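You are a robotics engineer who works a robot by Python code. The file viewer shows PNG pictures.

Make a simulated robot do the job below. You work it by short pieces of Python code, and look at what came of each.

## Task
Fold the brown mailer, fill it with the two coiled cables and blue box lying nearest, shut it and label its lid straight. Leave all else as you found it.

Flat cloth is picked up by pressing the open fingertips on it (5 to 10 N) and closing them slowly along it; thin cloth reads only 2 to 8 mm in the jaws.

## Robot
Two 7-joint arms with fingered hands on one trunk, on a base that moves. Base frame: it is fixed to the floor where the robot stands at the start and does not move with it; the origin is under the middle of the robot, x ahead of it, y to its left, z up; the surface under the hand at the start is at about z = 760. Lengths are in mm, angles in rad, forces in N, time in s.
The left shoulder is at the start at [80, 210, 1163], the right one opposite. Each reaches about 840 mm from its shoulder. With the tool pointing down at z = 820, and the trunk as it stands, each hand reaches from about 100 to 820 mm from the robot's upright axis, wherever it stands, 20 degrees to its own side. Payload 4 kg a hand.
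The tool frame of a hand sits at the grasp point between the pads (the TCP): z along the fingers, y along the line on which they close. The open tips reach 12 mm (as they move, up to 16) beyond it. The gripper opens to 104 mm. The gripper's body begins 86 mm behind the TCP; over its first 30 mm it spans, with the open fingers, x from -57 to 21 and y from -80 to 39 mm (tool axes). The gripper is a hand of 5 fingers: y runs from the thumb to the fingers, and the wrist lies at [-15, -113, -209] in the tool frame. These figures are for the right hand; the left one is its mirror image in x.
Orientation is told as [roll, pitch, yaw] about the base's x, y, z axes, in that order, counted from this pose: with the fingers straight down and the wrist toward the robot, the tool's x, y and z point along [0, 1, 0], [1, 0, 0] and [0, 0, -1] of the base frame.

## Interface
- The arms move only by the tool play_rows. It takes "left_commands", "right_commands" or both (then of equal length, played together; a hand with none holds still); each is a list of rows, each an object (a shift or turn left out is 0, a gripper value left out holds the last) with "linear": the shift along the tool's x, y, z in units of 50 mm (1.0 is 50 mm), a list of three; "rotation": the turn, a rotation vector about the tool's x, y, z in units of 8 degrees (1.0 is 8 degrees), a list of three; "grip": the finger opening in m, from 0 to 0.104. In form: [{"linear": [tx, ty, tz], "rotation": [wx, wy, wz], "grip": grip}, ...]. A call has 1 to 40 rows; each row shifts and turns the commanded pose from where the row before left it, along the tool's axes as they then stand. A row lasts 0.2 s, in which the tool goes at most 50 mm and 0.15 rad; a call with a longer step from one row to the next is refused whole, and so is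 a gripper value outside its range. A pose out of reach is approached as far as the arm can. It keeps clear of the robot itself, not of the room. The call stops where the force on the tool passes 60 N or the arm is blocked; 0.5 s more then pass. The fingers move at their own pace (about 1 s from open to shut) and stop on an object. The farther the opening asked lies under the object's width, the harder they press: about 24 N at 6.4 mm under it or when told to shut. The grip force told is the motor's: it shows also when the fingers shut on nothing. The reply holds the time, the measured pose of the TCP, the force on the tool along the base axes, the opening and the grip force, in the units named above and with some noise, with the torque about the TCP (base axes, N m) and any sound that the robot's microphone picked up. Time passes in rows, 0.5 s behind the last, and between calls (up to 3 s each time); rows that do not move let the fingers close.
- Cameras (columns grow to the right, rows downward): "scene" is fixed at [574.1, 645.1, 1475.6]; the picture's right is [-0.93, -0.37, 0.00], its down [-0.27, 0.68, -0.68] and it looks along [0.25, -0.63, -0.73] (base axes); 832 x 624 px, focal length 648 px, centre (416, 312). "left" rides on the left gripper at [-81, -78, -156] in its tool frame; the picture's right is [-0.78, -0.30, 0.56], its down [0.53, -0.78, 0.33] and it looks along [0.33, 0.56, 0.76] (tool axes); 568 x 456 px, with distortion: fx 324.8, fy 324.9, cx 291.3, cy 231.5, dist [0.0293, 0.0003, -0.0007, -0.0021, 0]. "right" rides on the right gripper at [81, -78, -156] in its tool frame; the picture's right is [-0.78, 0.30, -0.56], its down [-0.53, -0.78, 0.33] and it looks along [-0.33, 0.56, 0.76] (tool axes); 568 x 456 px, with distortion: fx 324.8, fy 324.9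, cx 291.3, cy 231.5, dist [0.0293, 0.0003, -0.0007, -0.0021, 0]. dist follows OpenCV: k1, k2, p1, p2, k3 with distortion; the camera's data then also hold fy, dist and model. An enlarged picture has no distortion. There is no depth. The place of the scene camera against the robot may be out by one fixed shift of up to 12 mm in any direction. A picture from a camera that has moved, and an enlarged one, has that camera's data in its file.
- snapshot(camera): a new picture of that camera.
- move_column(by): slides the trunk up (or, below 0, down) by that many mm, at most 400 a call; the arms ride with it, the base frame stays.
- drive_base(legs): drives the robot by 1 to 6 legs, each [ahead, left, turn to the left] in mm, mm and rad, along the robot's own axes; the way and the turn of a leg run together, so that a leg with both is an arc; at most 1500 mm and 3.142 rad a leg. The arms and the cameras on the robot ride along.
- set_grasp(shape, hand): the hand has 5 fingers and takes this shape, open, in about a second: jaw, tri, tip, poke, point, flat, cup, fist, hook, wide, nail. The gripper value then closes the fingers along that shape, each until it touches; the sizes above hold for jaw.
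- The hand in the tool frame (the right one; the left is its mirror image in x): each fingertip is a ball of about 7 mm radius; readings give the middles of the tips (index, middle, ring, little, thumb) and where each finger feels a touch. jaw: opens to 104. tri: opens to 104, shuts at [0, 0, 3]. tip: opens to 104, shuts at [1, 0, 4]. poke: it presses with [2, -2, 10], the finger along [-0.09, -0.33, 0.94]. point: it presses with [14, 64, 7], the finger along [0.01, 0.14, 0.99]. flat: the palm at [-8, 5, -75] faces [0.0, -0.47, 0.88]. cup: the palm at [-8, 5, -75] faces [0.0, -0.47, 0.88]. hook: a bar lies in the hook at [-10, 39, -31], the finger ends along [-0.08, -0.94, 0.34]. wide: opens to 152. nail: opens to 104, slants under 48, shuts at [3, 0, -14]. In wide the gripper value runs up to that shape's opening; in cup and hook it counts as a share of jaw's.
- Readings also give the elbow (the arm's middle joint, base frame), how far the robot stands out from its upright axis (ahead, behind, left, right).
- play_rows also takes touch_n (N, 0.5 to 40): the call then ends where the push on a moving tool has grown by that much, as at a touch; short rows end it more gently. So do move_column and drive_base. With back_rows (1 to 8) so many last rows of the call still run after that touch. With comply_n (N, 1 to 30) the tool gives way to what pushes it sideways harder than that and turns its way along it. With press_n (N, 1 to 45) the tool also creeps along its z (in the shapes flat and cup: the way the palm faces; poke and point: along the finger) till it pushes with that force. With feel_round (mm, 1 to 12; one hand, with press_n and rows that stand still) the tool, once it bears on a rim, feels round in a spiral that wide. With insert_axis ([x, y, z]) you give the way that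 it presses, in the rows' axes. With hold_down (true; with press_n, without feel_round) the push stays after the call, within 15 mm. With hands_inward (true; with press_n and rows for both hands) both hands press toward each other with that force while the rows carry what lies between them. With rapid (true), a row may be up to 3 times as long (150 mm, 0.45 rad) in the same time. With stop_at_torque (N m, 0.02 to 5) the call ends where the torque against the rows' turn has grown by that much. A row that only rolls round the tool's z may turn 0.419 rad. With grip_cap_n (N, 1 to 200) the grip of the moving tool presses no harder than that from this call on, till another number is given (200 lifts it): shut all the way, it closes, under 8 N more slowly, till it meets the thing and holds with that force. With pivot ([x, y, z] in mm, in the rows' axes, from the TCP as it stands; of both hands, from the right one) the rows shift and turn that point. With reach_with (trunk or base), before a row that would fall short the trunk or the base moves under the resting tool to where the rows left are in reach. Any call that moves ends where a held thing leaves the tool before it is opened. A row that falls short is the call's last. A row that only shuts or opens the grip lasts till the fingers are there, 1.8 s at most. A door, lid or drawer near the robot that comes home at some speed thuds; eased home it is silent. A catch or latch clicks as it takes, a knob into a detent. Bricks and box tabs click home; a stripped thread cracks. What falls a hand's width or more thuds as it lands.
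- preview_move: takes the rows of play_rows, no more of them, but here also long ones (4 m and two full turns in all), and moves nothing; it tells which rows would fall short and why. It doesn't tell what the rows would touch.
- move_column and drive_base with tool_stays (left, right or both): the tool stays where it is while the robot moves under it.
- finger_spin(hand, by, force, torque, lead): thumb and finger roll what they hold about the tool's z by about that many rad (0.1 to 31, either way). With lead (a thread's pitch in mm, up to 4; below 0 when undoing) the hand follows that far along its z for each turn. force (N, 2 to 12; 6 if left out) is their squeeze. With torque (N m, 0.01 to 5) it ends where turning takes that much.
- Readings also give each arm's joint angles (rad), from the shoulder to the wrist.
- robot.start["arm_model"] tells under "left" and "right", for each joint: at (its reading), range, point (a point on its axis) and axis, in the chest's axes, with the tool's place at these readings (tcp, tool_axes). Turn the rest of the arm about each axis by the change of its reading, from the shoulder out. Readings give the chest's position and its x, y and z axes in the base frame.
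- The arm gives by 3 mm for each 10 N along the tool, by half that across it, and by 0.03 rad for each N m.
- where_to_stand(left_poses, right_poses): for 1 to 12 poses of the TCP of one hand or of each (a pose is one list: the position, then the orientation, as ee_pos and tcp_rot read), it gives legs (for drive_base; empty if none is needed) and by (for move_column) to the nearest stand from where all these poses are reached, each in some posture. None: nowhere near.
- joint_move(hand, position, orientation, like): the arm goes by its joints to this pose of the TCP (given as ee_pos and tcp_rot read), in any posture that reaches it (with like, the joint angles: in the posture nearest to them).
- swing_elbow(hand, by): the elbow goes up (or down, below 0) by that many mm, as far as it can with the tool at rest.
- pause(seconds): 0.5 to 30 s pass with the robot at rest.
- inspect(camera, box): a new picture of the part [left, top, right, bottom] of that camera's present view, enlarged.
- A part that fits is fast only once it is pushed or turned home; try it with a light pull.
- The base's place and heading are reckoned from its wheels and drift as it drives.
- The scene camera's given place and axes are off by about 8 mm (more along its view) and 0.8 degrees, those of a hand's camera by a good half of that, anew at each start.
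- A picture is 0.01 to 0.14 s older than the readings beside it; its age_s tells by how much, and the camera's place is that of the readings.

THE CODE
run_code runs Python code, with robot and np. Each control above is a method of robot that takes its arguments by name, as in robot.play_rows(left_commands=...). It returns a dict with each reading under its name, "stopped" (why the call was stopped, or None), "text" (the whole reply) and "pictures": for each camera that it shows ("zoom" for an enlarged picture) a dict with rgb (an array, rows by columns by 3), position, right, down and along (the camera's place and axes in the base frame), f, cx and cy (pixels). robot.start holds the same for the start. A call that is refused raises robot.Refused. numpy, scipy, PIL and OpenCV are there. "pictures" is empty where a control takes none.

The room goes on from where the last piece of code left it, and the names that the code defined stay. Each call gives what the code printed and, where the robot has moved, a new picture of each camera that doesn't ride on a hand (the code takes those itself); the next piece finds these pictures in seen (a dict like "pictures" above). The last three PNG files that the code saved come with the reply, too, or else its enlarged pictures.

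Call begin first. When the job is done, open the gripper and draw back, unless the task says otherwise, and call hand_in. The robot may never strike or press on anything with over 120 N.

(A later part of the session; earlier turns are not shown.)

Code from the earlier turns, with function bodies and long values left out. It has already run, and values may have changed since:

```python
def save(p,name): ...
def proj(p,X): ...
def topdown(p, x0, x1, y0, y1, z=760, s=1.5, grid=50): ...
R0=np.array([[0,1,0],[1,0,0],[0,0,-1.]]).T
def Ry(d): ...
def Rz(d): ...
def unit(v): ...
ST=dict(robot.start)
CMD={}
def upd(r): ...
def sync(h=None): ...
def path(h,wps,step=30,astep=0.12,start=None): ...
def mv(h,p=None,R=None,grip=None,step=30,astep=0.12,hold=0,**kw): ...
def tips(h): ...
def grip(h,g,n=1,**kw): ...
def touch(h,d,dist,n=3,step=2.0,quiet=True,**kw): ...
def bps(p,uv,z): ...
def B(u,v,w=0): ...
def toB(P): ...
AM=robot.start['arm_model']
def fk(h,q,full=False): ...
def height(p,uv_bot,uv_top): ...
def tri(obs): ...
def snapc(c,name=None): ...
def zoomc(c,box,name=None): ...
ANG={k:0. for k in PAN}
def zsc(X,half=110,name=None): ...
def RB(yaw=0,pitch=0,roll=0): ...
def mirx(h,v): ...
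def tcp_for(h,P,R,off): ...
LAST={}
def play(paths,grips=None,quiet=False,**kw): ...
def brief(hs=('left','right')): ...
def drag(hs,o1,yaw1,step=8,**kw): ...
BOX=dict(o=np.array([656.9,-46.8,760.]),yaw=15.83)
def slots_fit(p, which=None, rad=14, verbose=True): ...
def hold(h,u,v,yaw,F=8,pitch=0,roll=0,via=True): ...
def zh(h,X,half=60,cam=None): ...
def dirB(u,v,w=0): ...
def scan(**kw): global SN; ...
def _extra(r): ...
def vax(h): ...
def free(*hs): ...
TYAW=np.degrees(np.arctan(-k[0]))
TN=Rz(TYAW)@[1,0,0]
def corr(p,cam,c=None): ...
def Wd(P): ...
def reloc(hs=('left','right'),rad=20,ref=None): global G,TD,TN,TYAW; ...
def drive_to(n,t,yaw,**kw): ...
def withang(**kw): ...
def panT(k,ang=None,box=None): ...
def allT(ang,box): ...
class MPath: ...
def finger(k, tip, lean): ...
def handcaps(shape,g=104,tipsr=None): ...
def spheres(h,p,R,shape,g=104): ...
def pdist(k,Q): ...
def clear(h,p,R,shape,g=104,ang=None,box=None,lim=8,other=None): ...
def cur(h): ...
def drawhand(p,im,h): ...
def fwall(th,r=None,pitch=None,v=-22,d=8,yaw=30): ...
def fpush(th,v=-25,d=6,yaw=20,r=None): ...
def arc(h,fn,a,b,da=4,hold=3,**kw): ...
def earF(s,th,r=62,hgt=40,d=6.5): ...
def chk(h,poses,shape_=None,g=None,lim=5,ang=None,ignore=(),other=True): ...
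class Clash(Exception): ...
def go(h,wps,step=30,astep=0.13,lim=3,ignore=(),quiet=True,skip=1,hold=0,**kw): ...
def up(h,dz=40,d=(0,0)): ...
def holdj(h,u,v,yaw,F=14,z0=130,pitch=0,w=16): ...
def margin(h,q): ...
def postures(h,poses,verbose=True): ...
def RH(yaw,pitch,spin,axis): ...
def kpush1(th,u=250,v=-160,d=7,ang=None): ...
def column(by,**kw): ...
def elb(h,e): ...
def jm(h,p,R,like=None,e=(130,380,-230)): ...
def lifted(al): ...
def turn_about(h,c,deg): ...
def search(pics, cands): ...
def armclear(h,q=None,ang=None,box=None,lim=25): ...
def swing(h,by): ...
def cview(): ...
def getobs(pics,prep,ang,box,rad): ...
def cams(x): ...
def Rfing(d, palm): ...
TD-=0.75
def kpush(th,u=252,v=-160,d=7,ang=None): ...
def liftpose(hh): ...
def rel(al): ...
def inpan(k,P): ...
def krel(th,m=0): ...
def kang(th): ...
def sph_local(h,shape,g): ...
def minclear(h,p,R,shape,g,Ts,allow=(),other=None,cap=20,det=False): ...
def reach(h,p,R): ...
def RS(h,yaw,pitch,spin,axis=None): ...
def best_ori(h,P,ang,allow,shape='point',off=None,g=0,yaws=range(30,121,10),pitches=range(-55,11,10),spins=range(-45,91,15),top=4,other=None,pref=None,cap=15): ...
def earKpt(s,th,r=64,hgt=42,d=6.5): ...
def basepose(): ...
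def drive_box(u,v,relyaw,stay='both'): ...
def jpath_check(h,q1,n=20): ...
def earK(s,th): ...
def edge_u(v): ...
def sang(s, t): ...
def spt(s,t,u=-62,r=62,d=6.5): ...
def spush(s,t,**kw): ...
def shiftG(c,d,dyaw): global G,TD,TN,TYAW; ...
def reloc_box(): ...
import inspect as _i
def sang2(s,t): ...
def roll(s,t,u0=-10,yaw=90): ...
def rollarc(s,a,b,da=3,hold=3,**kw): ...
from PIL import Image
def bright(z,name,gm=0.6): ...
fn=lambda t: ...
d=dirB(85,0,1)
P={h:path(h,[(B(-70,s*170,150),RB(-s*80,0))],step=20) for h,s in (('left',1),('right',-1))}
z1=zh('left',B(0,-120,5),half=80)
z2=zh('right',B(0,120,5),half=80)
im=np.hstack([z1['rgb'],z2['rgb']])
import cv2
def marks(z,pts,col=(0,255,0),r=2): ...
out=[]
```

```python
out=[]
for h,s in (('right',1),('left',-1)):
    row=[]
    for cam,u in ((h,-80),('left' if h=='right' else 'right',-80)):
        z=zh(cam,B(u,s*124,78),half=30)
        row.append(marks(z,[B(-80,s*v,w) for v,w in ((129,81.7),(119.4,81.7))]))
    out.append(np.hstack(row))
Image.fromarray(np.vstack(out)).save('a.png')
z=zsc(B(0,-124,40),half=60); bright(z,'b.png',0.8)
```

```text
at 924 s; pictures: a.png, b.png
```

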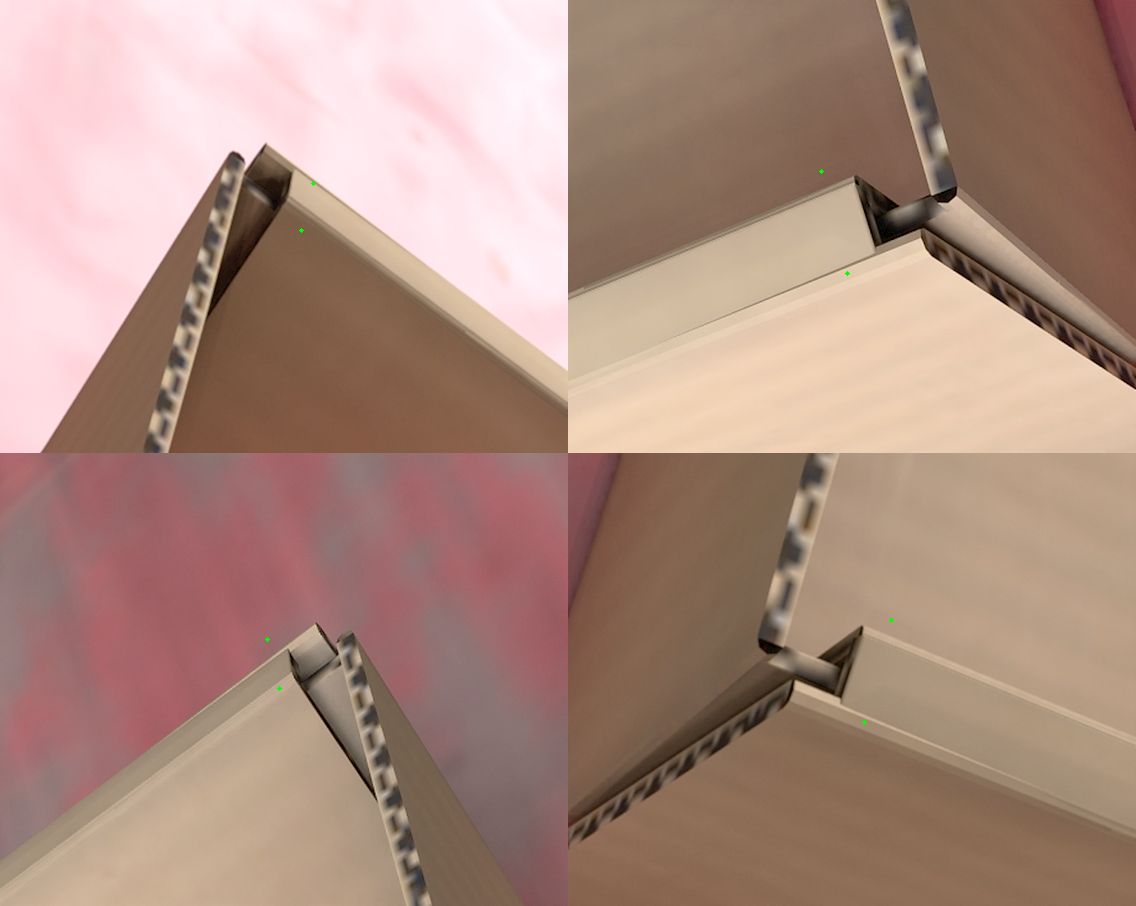

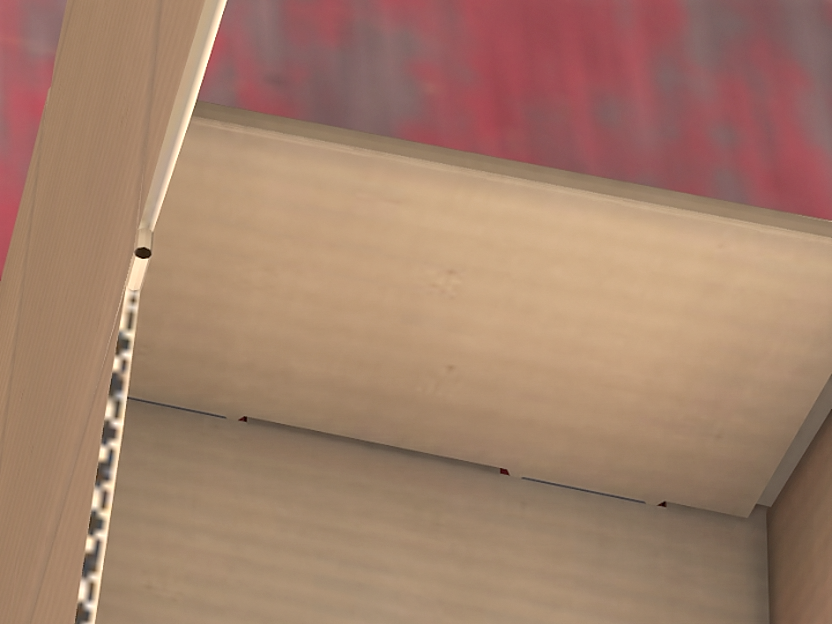

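```python
R=RB(90,0); grip('right',64,quiet=True)
go('right',[(B(-10,-161,125),R),(B(-10,-161,100),R)],hold=2)
tp=[toB(t).round(1) for t in tips('right')]; print(tp)
dv=-123-(tp[0][1]+tp[1][1])/2
mv('right',CMD['right'][0]+dirB(0,dv,0),hold=2,quiet=True)
touch('right',[0,0,-1],14,n=2,step=1.2)
print([toB(t).round(1) for t in tips('right')])
play({'right':[CMD['right']]*10},press_n=10)
print([toB(t).round(1) for t in tips('right')])
z=zsc(B(0,-124,40),half=60); bright(z,'b.png',0.8)
```

```text
[array([ -18.1, -121.9,   96. ]), array([  -0.9, -122. ,   96.7]), array([  15. , -122.4,   98.4]), array([  31.1, -119.5,  112.4]), array([ -11.9, -200.3,   97.1])]
  STOP: stopped in row 8 (right hand): the force on the tool changed by as much as was asked; the 
[array([ -15.6, -122.8,   90.2]), array([   1.6, -123. ,   90.9]), array([  17.5, -123.3,   92.6]), array([  33.5, -120.4,  106.6]), array([  -9.5, -201.2,   91.3])]
R box [  -9.6 -160.3   92.6] Fbox [-0.3 -0.4  9.5] g 65.1 0.1 err [0. 0. 0.] touch m elb z 1059.2
[array([ -15.4, -121.1,   88.9]), array([   1.8, -121.3,   89.7]), array([  17.7, -121.8,   91.6]), array([  33.6, -119.1,  105.7]), array([  -9.4, -199.5,   89. ])]
at 931 s; pictures: scene, b.png
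```

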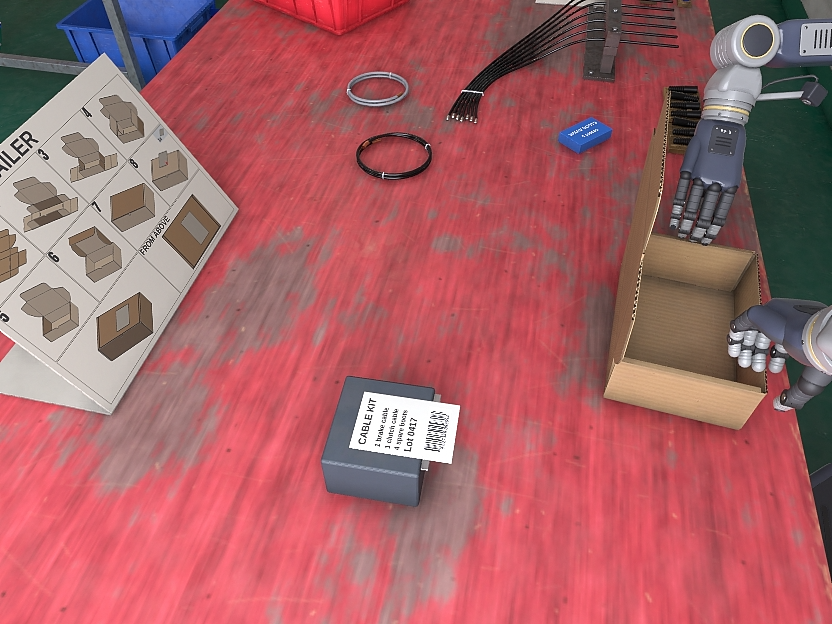

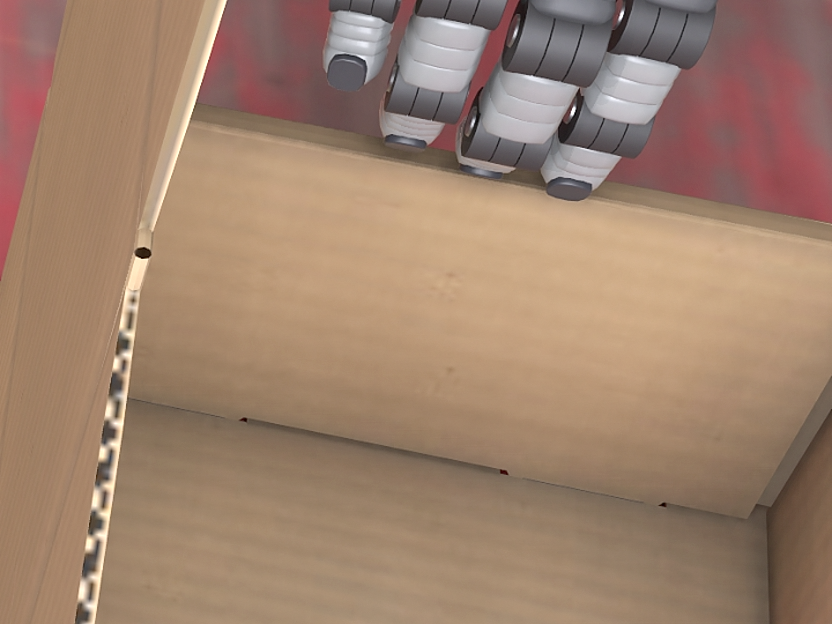

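```python
play({'right':[CMD['right']]*12},press_n=20)
print([toB(t).round(1) for t in tips('right')])
z=zsc(B(0,-124,40),half=60); bright(z,'a.png',0.8)
free('right'); mv('right',CMD['right'][0]*[1,1,0]+[0,0,760+125],step=10); free('right')
z=zsc(B(0,-124,40),half=60); bright(z,'b.png',0.8)
```

```text
R box [ -10.2 -159.9   90.4] Fbox [-1.9 -1.8 18.2] g 65.3 0.1 err [0. 0. 0.] touch m elb z 1053.6
[array([ -16.2, -120.7,   87.3]), array([   1. , -120.9,   88.1]), array([  16.9, -121.3,   90.1]), array([  32.8, -118.8,  104.3]), array([  -9.9, -199.1,   86.2])]
R box [ -10.  -159.6  113.9] Fbox [-0.7  0.5  0.2] g 65.5 0.1 err [  0.2   0.4 -11.1] touch - elb z 1070.3
at 936 s; pictures: scene, a.png, b.png
```

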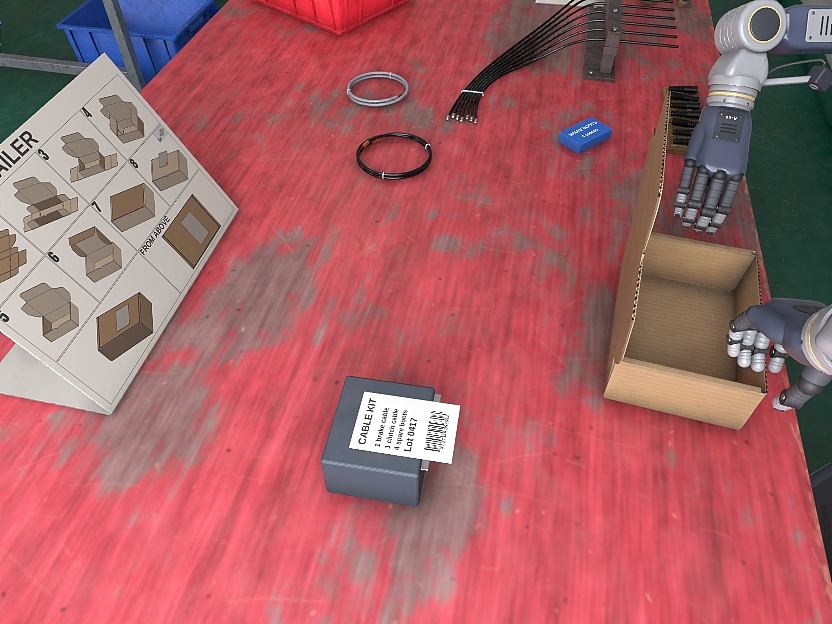

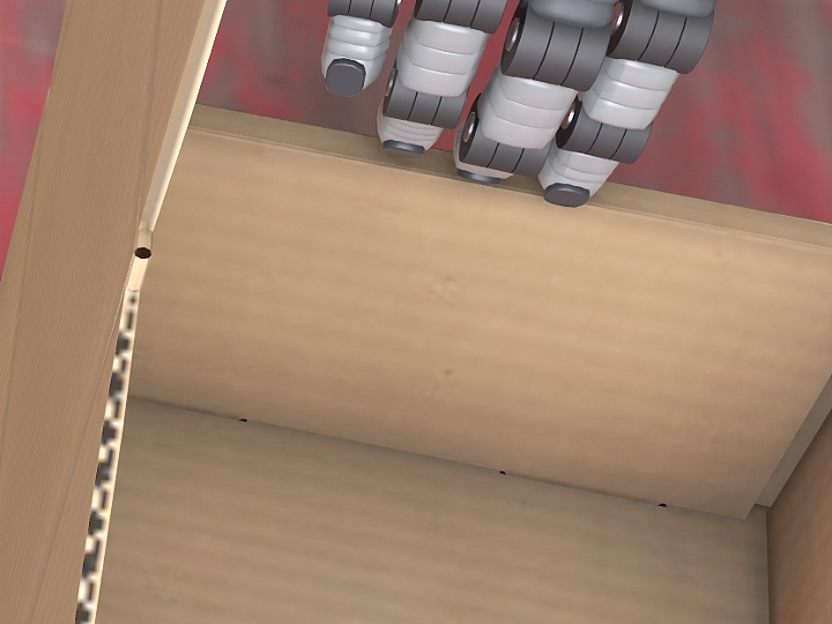

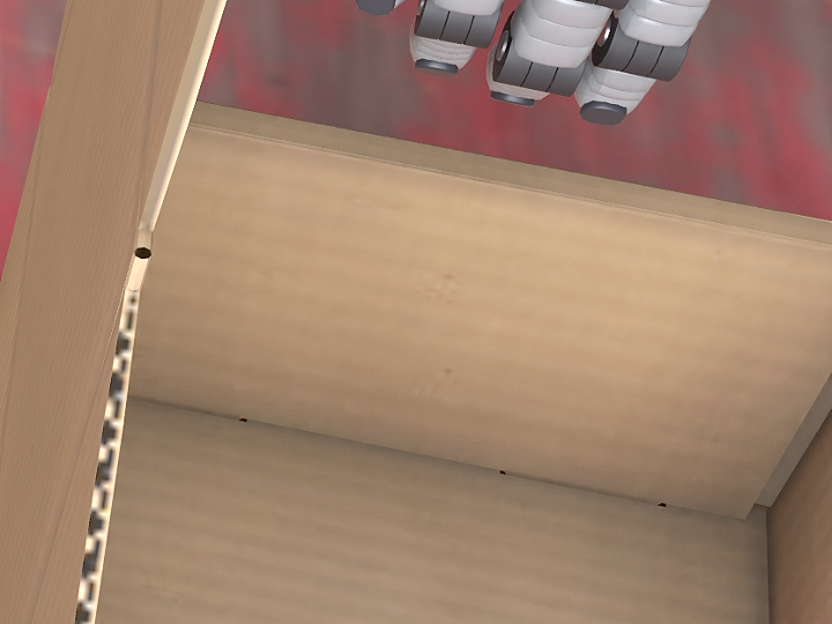

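```python
z=zoomc('scene',[0,110,260,370]); Image.fromarray(z['rgb']).rotate(-35,resample=Image.BICUBIC,expand=True).save('a.png')
z=zoomc('scene',[335,55,455,195]); save(z,'b.png')
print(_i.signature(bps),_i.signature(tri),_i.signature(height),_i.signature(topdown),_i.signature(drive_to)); 
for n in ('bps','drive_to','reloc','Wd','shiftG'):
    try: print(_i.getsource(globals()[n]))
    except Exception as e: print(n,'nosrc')
print(z['rgb'].shape,TN,TD,TYAW)
```

```text
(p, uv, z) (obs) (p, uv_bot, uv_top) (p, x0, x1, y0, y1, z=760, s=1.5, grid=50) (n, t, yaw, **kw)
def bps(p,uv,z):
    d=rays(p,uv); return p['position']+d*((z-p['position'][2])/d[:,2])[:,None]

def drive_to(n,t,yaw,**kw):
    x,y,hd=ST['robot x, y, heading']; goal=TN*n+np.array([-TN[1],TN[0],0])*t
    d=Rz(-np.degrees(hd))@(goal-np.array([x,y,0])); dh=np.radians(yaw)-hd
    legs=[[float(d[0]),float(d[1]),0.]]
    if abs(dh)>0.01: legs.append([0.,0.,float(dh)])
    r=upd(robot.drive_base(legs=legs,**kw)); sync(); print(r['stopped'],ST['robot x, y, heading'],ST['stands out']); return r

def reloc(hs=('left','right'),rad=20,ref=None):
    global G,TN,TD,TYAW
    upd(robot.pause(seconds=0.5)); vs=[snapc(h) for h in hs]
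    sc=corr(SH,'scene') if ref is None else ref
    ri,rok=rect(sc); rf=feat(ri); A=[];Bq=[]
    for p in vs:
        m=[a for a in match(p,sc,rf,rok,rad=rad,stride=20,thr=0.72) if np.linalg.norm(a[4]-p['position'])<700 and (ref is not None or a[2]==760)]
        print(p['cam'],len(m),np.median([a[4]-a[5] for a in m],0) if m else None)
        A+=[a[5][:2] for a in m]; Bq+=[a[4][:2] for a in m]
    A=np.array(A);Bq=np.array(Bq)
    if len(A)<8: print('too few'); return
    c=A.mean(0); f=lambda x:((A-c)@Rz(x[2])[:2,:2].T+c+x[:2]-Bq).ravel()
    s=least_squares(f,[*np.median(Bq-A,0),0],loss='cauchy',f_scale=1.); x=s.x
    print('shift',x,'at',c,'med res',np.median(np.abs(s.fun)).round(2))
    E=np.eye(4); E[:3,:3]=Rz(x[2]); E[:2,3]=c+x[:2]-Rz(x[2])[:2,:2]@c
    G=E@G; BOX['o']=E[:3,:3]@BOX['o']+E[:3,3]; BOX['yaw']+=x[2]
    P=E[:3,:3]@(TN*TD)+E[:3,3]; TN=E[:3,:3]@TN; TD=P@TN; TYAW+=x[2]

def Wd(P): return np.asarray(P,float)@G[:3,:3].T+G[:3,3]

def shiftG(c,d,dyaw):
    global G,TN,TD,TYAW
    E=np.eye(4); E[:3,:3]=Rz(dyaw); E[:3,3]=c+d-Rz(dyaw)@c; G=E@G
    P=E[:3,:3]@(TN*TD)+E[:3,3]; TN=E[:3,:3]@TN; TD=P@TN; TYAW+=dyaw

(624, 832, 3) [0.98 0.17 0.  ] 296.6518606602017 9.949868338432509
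at 936 s; pictures: a.png, b.png
```

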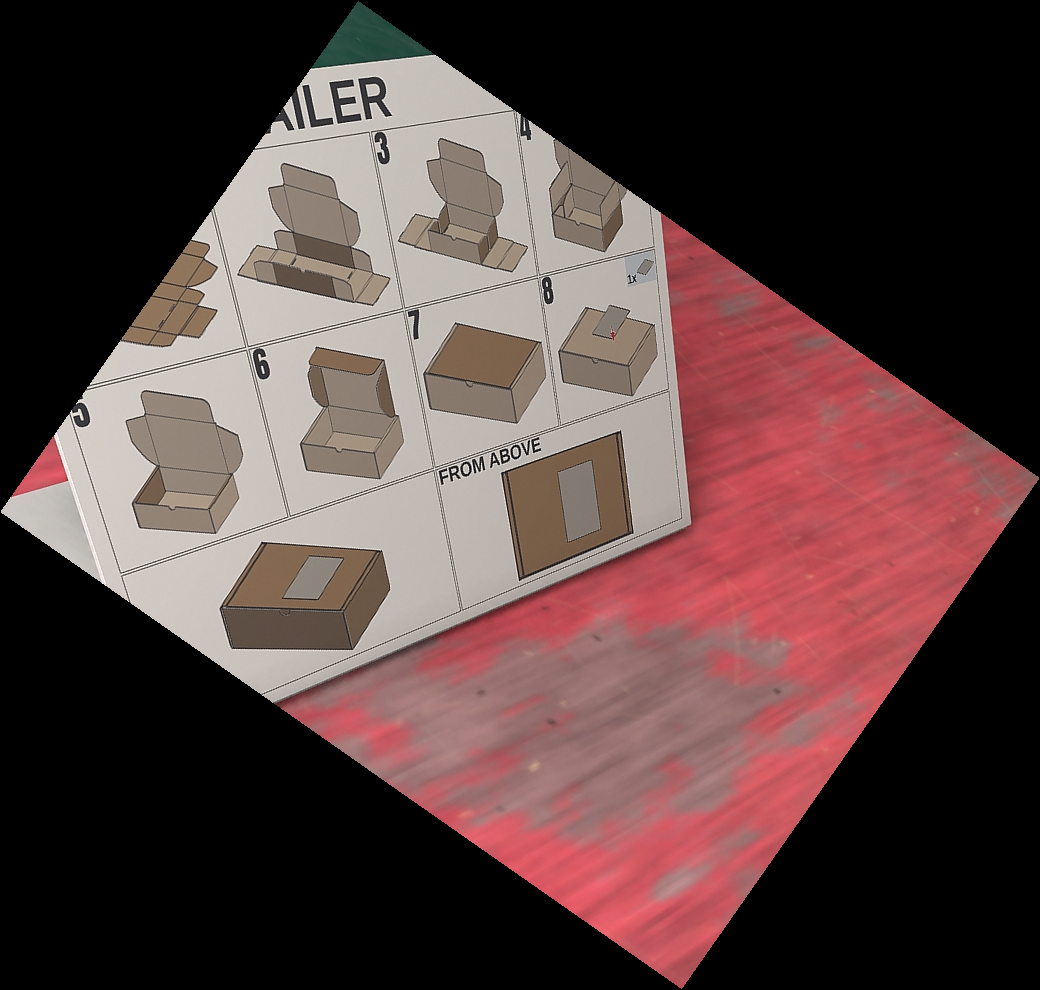

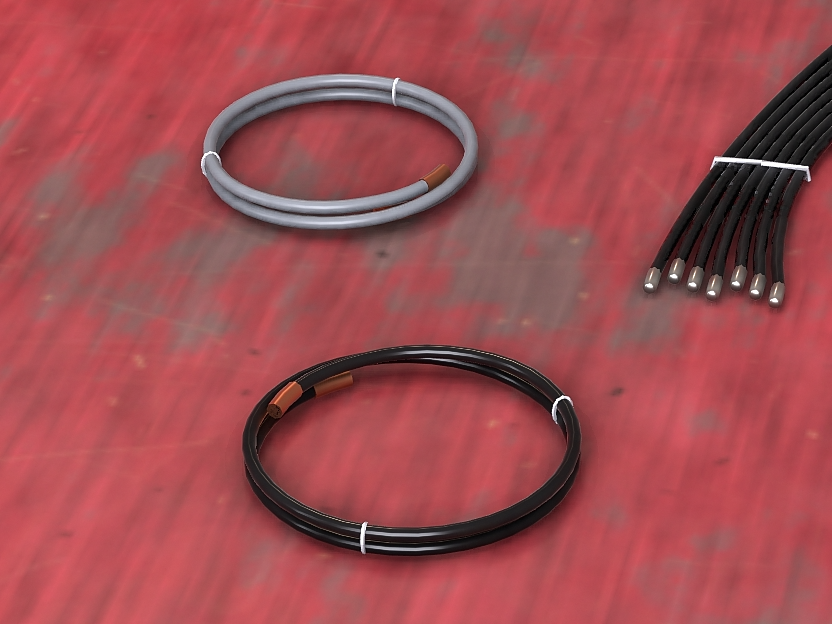

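```python
z=zoomc('scene',[330,55,500,195])
td=topdown(z,880,1260,-640,-190,z=768,s=2.0,grid=50)
print(type(td),getattr(td,'size',None))
(td if isinstance(td,Image.Image) else Image.fromarray(td)).save('a.png')
TT=np.array([-TN[1],TN[0],0])
def nt(P): P=np.asarray(P,float); return np.array([P[:2]@TN[:2]-TD,P[:2]@TT[:2]])
def NT(n,t,z=760): return TN*(n+TD)+TT*t+np.array([0,0,z])
print(nt(BOX['o']),nt(basepose()[0]),nt(Wd([1005,-305,0])),nt(Wd([1135,-515,0])),nt(Wd([690,-500,0])))
```

```text
<class 'numpy.ndarray'> 2052000
[ 149.66 -128.33] [-421.47  -79.53] [ 637.48 -479.54] [ 727.99 -709.34] [ 292.78 -615.31]
at 936 s; pictures: a.png
```

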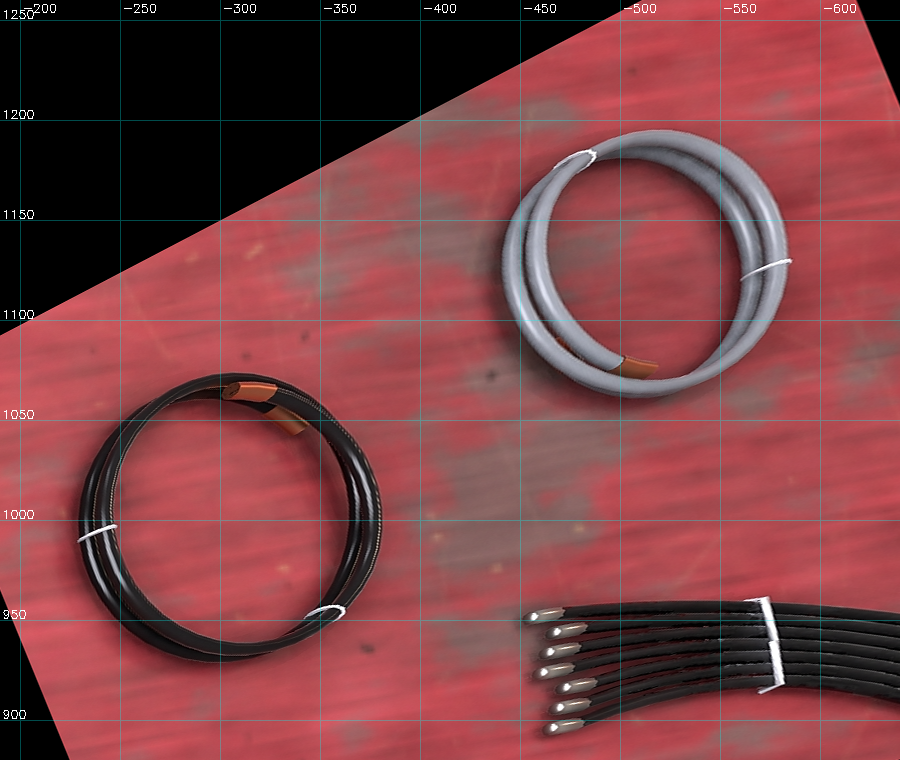

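```python
go('right',[(B(-60,-200,170),None),(B(-230,-300,170),RB(80,0))])
go('left',[(B(-230,260,170),RB(-80,0))])
V1=snapc('right'); V2=snapc('left')
Image.fromarray(np.hstack([cv2.resize(V1['rgb'],None,fx=1.4,fy=1.4),cv2.resize(V2['rgb'],None,fx=1.4,fy=1.4)])).save('a.png')
print(nt(V1['position']),V1['position'][2],nt(V2['position']),ST['stands out'])
```

```text
[-202.72 -456.52] 1087.8085605608244 [-145.42  214.89] [410.0, 270.0, 573.0, 560.0]
at 941 s; pictures: scene, a.png
```

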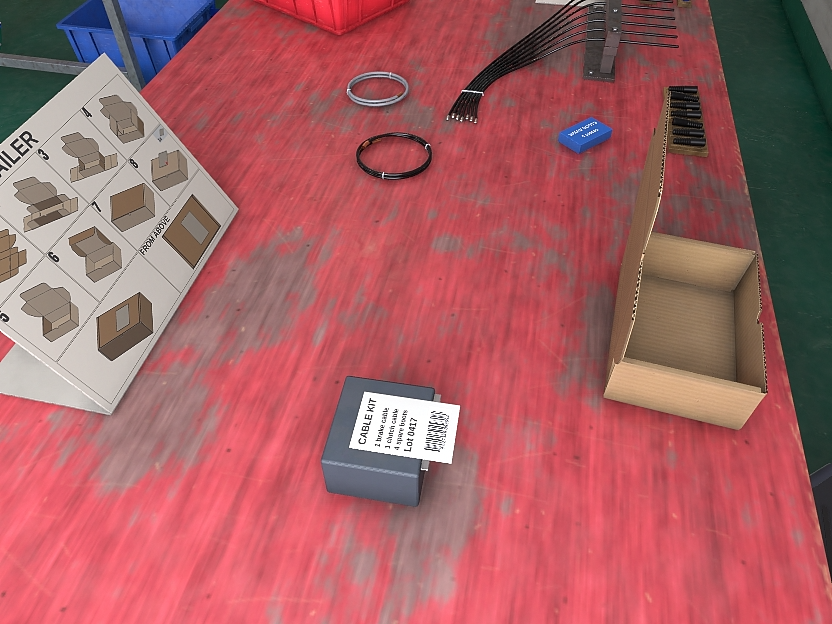

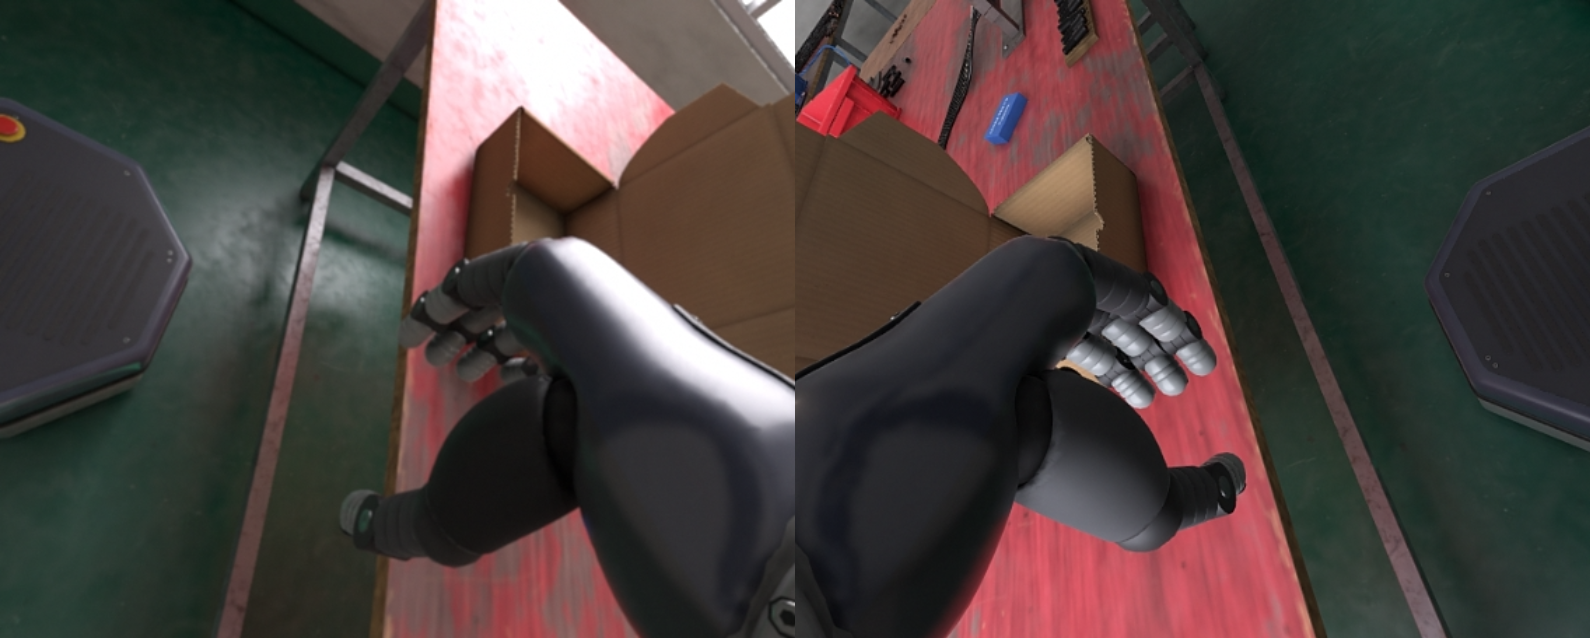

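```python
def R1(x,y): return np.array([x/1.4,y/1.4])
def L1(x,y): return np.array([(x-795)/1.4,y/1.4])
p0,h0=basepose()
for a,b in [((170,257),(1447,276)),((128,173),(1491,362)),((127,340),(1489,193))]:
    X=tri([(V1,R1(*a)),(V2,L1(*b))]); X=X[0] if isinstance(X,tuple) else X
    print('screw',(Rz(-h0)@(X-p0)).round())
zt=X[2]
for a in [(191,262),(145,170),(142,375),(5,97),(0,428)]:
    print((Rz(-h0)@(bps(V1,np.array([R1(*a)]),zt-10)[0]-p0)).round())
for zz in (150,200,250):
    print(zz,[nt(bps(V1,np.array([R1(*a)]),zz)[0]).round() for a in [(290,300),(228,600),(320,168)]],[nt(bps(V2,np.array([L1(*a)]),zz)[0]).round() for a in [(1290,280),(1440,610),(1205,65)]])
```

```text
screw [218.  -9. 418.]
screw [170. 113. 394.]
screw [ 166. -126.  390.]
[247.  18. 380.]
[136. 138. 380.]
[ 250. -173.  380.]
[-43. 146. 380.]
[ 142. -276.  380.]
150 [array([52., 36.]), array([  64., -556.]), array([ 54., 446.])] [array([  61., -409.]), array([ 45., 292.]), array([   47., -1378.])]
200 [array([38., 10.]), array([  50., -550.]), array([ 41., 398.])] [array([  50., -376.]), array([ 34., 288.]), array([   37., -1293.])]
250 [array([ 25., -17.]), array([  35., -545.]), array([ 27., 350.])] [array([  39., -343.]), array([ 24., 283.]), array([   27., -1207.])]
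at 941 s; pictures: none, as the robot has not moved
```

```python
CB=np.array([1001.5,-304,760.]); CG=np.array([1128.5,-512,760.])
m=AM['right']; print(np.array(m['point']).round(),m['tcp'])
def wristpos(p,R,h='right'): return p+R@mirx(h,np.array([-15,-113,-209.]))
for n0 in (-275,):
  for t0 in (-300,-400,-500):
    for hd in (20,35,50,65):
        b=NT(n0,t0,0); H=TYAW+hd; out=[]
        for zc in (1000,):
            sh=b+Rz(H)@np.array([80,-210,0])+[0,0,zc+16]
            for C,r in ((CB,67),(CG,62)):
                d=unit((C-sh)*[1,1,0]); yaw=np.degrees(np.arctan2(d[1],d[0])); P=C-d*r+[0,0,10]
                out.append([round(np.linalg.norm(wristpos(P,Rz(yaw)@Ry(pi)@R0)-sh)) for pi in (0,-10,-20)])
            out.append(round(np.linalg.norm(wristpos(B(-20,-60,14),RB(65,0))-sh)))
        print(n0,t0,hd,out)
```

```text
(h, p, R)
[[  77. -210.   70.]
 [  77. -210.    0.]
 [ 133. -211.  -70.]
 [ 247. -212. -248.]
 [ 277. -222. -155.]
 [ 377. -245.   21.]
 [ 420. -245.  -35.]] [491.6, -230.3, -188.0]
-275 -300 20 [[587, 554, 528], [711, 678, 651], 277]
-275 -300 35 [[549, 517, 491], [686, 653, 627], 219]
-275 -300 50 [[528, 496, 471], [680, 647, 620], 169]
-275 -300 65 [[527, 495, 470], [693, 660, 633], 138]
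-275 -400 20 [[593, 560, 534], [690, 657, 631], 350]
-275 -400 35 [[550, 517, 492], [660, 627, 601], 291]
-275 -400 50 [[521, 489, 464], [647, 614, 588], 234]
-275 -400 65 [[512, 480, 455], [653, 621, 594], 184]
-275 -500 20 [[612, 579, 553], [681, 648, 622], 433]
-275 -500 35 [[564, 531, 506], [645, 612, 586], 377]
-275 -500 50 [[529, 497, 471], [625, 593, 566], 318]
-275 -500 65 [[511, 479, 454], [625, 592, 566], 262]
at 941 s; pictures: none, as the robot has not moved
```

```python
def BF(x,y,z):
    p0,h0=basepose(); return p0+Rz(h0)@np.array([x,y,0.])+[0,0,z]
def RBase(yaw=0,pitch=0): return Rz(basepose()[1]+yaw)@Ry(pitch)@R0
for h,s in (('left',1),('right',-1)):
    p=BF(350,s*290,980); R=RBase(0,0)
    for o in postures(h,[(p,R)],verbose=False)[:6]: print(h,round(o[0],2),o[1],o[3],jpath_check(h,o[1]))
    print(ST[h+'_joint angles'])
```

```text
left 0.2 [ 1.59  1.17 -1.12  2.37  1.19 -1.64  0.56] [  55.  482. -126.] ({}, np.float64(172.19360027575772), array([-246.,  259.,  172.]), array([-228.,  295.,  220.]))
left 0.16 [ 1.7   1.44 -1.27  2.37  1.3  -1.36  0.66] [ 21. 502. -45.] ({}, np.float64(172.19360027575772), array([-244.,  259.,  172.]), array([-228.,  295.,  220.]))
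left 0.02 [ 1.81  2.13 -1.55  2.37  1.53 -0.66  0.78] [ -3. 452. 160.] ({}, np.float64(172.19360027575772), array([-234.,  259.,  172.]), array([-224.,  304.,  220.]))
left 0.01 [ 1.33  0.84 -0.82  2.37  0.98 -1.98  0.37] [ 114.  423. -209.] ({}, np.float64(172.19360027575772), array([-238.,  255.,  172.]), array([-226.,  295.,  220.]))
left -0.01 [ 1.79  1.91 -1.46  2.37  1.45 -0.88  0.76] [ -5. 482.  99.] ({}, np.float64(172.19360027575772), array([-235.,  259.,  172.]), array([-228.,  300.,  220.]))
[1.529, 1.419, -1.492, 1.943, 2.004, -1.347, -1.028]
right 0.2 [ 1.55  1.18 -1.13  2.37  1.18 -1.63  0.59] [  64. -484. -122.] ({}, np.float64(171.1748672681682), array([-241., -300.,  171.]), array([-218., -285.,  220.]))
right 0.19 [ 1.66  1.45 -1.28  2.37  1.29 -1.36  0.69] [  31. -504.  -41.] ({}, np.float64(171.1748672681682), array([-238., -304.,  171.]), array([-218., -285.,  220.]))
right 0.02 [ 1.77  2.13 -1.55  2.37  1.51 -0.68  0.82] [   7. -455.  160.] ({}, np.float64(171.1748672681682), array([-233., -319.,  171.]), array([-212., -285.,  220.]))
right 0.01 [ 1.3   0.85 -0.83  2.37  0.97 -1.98  0.4 ] [ 121. -423. -208.] ({}, np.float64(171.1748672681682), array([-235., -300.,  171.]), array([-218., -283.,  220.]))
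[1.593, 1.286, -1.381, 1.869, 1.929, -1.546, -1.093]
at 941 s; pictures: none, as the robot has not moved
```

```python
go('right',[(BF(370,-270,1000),RBase(0,-15))])
def drive_nt(n,t,rel,N=3,**kw):
    goal=NT(n,t,0); yaw=TYAW+rel; p0,h0=basepose(); legs=[]
    for i in range(N):
        hm=h0+(yaw-h0)*(i+.5)/N; d=Rz(-hm)@(goal-p0)/N; legs.append([float(d[0]),float(d[1]),float(np.radians(yaw-h0)/N)])
    r=upd(robot.drive_base(legs=legs,**kw)); LAST.clear(); LAST.update(r); sync(); p1,h1=basepose(); print(r['stopped'],nt(p1).round(),round(h1-TYAW,1),ST['stands out']); return r
drive_nt(-420,-480,0,N=1)
V3=snapc('right')
mv('right',BF(370,-180,1080),RBase(-20,-25),quiet=True,hold=2)
V4=snapc('right')
Image.fromarray(np.hstack([cv2.resize(V3['rgb'],None,fx=1.4,fy=1.4),cv2.resize(V4['rgb'],None,fx=1.4,fy=1.4)])).save('a.png')
```

```text
None [-424. -487.] -0.3 [430.0, 270.0, 574.0, 564.0]
  extra: {'right hand out of reach, approached as far as the arm can': "row 1 (row 1: the arm would meet the robot's body; short by 26.0 mm and 0.087 rad)"}
at 946 s; pictures: scene, a.png
```

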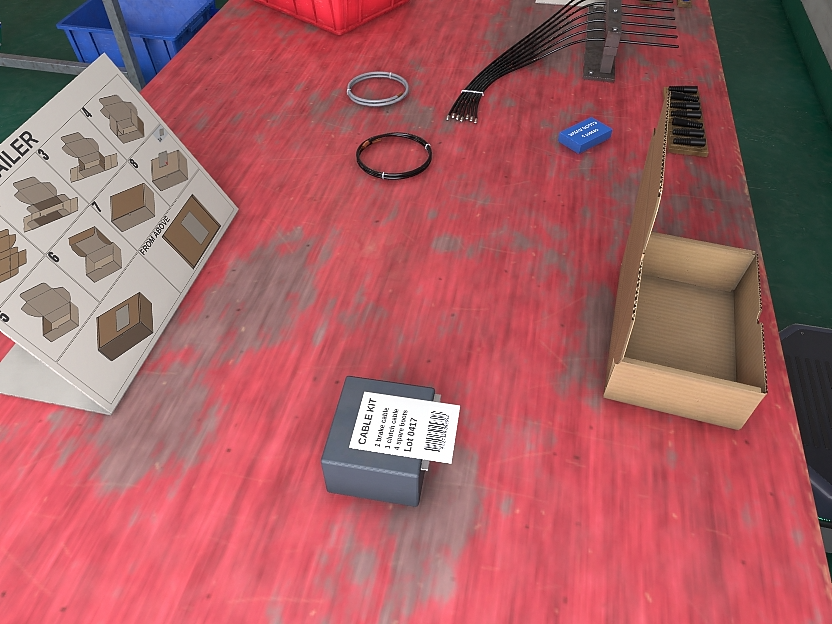

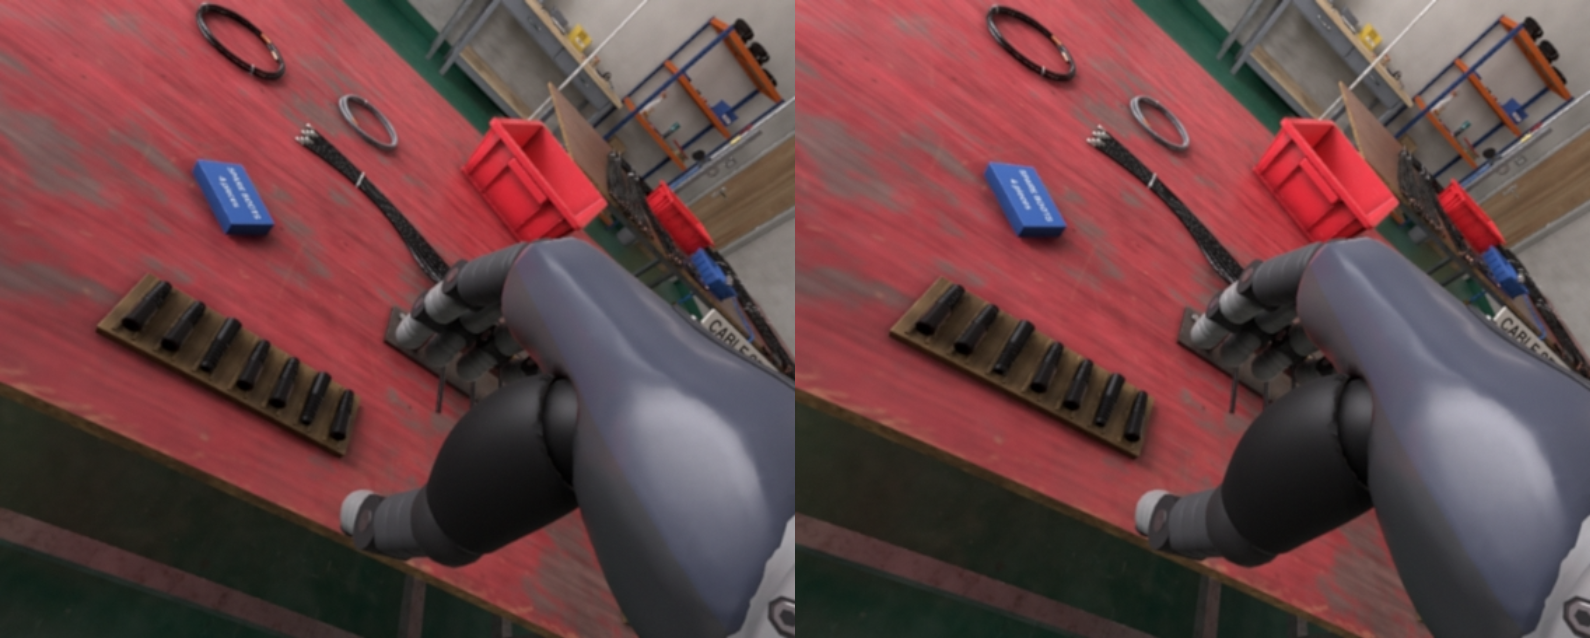

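```python
sync(); print(ST['right_joint angles'],ST['left_joint angles'])
mv('left',None,RB(-75,-25),quiet=True,hold=2)
V5=snapc('left')
Image.fromarray(cv2.resize(V5['rgb'],None,fx=2,fy=2,interpolation=cv2.INTER_CUBIC)).save('a.png')
Z5=zoomc('scene',[520,0,700,135]); save(Z5,'b.png')
```

```text
[1.693, 1.335, -1.288, 2.522, 1.014, -1.269, 0.791] [1.527, 1.419, -1.496, 1.941, 2.002, -1.346, -1.026]
at 948 s; pictures: scene, a.png, b.png
```

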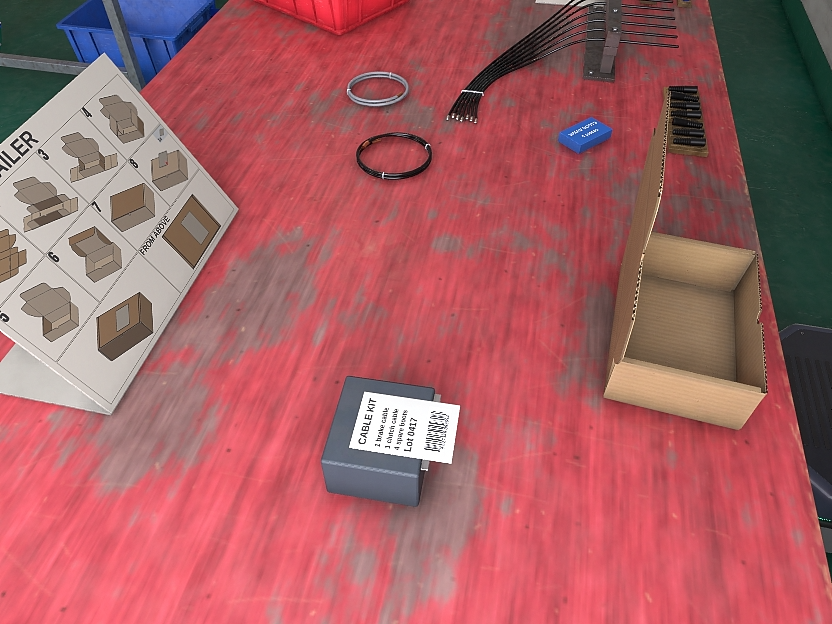

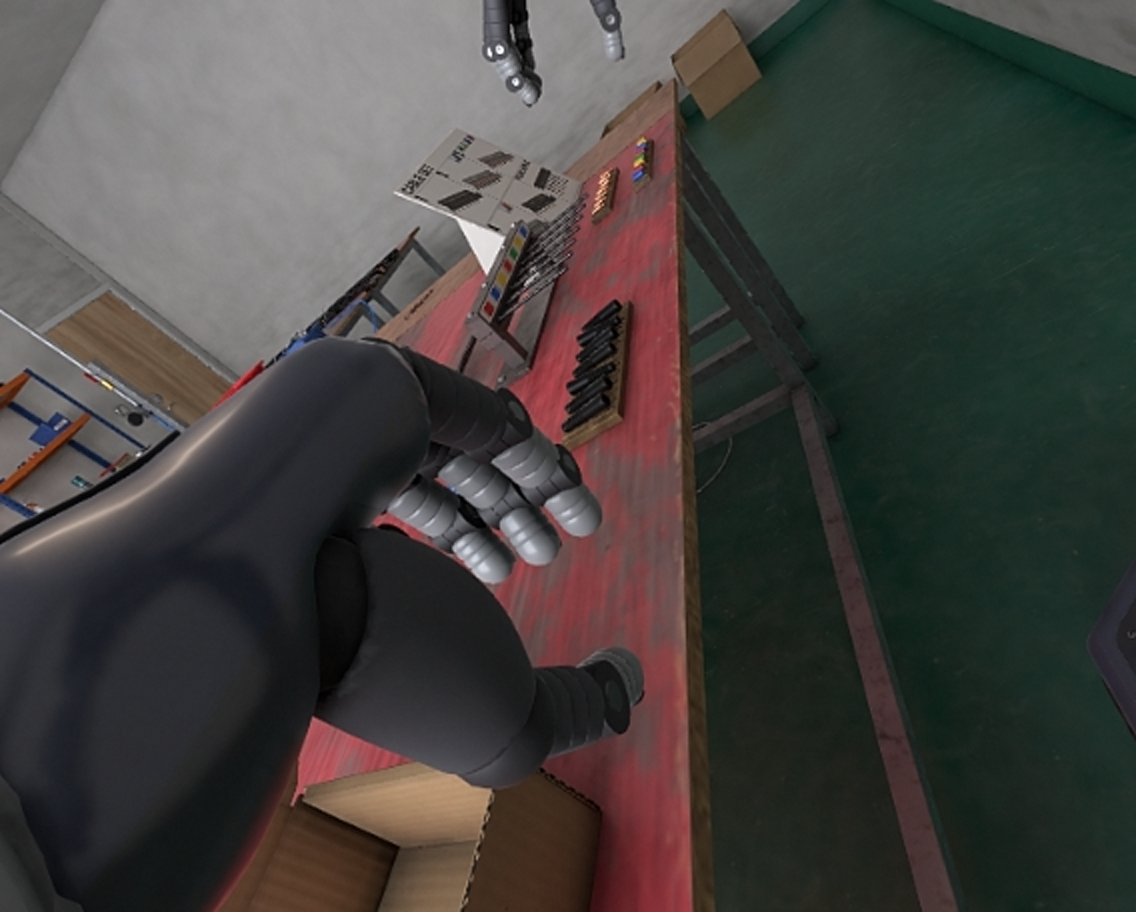

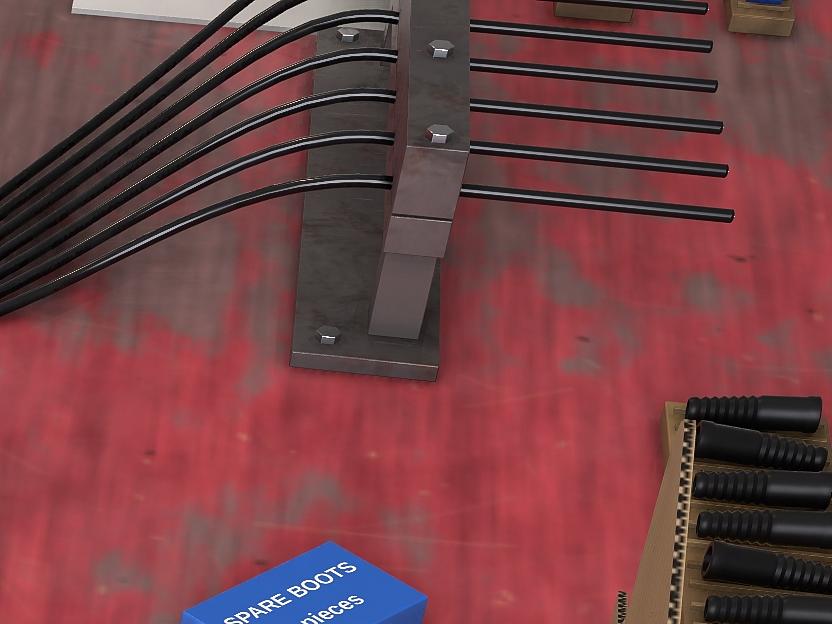

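```python
print(height(Z5,(416,350),(467,150)))
print(nt(bps(Z5,np.array([[420.,338]]),770)[0]),nt(bps(Z5,np.array([[733.,216]]),850)[0]),nt(bps(Z5,np.array([[392.,182]]),850)[0]))
reloc(rad=20)
print(nt(basepose()[0]),basepose()[1]-TYAW)
```

```text
(array([ 685.97, -768.67,  760.  ]), np.float64(95.99615284628919))
[ 246.45 -867.86] [ 128.73 -849.06] [ 276.31 -849.68]
left 9 [ 1.19 -4.75  0.  ]
right 98 [ 2.47 -5.52  0.  ]
shift [ 2.51 -5.56 -0.09] at [ 624.87 -499.62] med res 0.43
[-425.58 -487.45] -0.18073346949566194
at 948 s; pictures: scene
```

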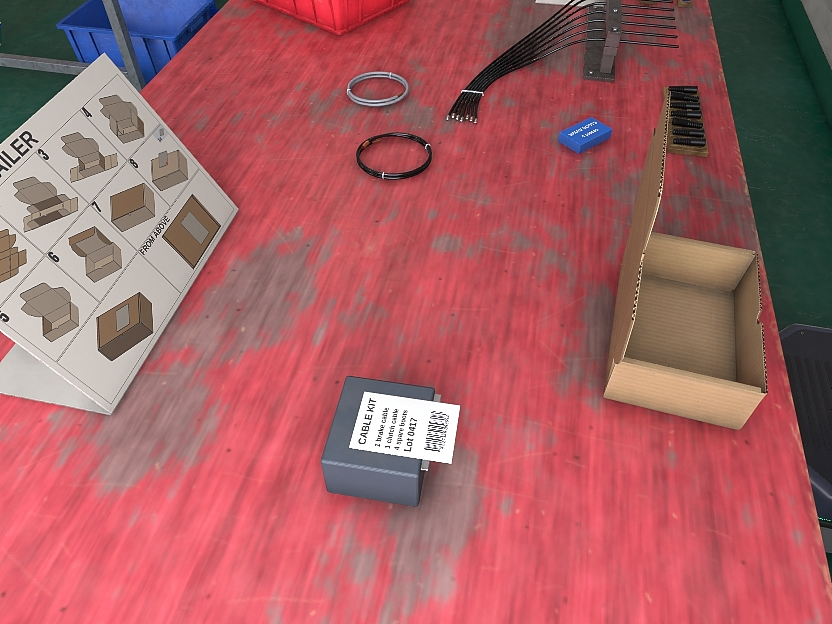

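```python
def nt(P):
    P=np.asarray(P,float); return np.array([P[:2]@TN[:2]-TD,P[:2]@np.array([-TN[1],TN[0]])])
def NT(n,t,z=760): return TN*(n+TD)+np.array([-TN[1],TN[0],0])*t+np.array([0,0,z])
for a in [(1000,47),(1130,115),(900,8)]: print(nt(bps(V5,np.array([a])/2.,0)[0]).round())
p0,h0=basepose()
for h in ('left','right'):
    print(h,(Rz(-h0)@(np.array(ST[h+'_elbow'])-p0)).round(),(Rz(-h0)@(np.array(ST[h+'_ee_pos'])-p0)).round(),(Rz(-h0)@(fk(h,ST[h+'_joint angles'],True)[2][5]-p0)).round())
```

```text
[ -812. -2864.]
[ -794. -1992.]
[ -784. -4047.]
left [  32.  479. 1022.] [347. 260. 931.] [ 324.  450. 1074.]
right [  29. -496. 1073.] [ 375. -261. 1002.] [ 208. -276. 1175.]
at 948 s; pictures: none, as the robot has not moved
```

```python
go('right',[(BF(390,-400,960),RBase(-20,-10))])
print(ST['right_joint angles'])
drive_nt(-280,-500,50,N=4)
print(nt(ST['right_ee_pos']),nt(ST['left_ee_pos']),nt(ST['left_elbow']),nt(ST['right_elbow']))
reloc(hs=('right',),rad=25)
save(snapc('right'),'a.png')
```

```text
[1.859, 1.269, -1.417, 2.244, 0.901, -1.234, 0.703]
None [-275. -495.] 51.5 [445.0, 270.0, 544.0, 544.0]
[ 278.15 -447.19] [-262.32  -66.48] [-630.62 -174.18] [  84.81 -808.41]
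right 27 [-4.42  8.73  0.  ]
shift [-4.48  8.51  0.84] at [ 742.01 -321.86] med res 0.43
at 954 s; pictures: scene, a.png
```

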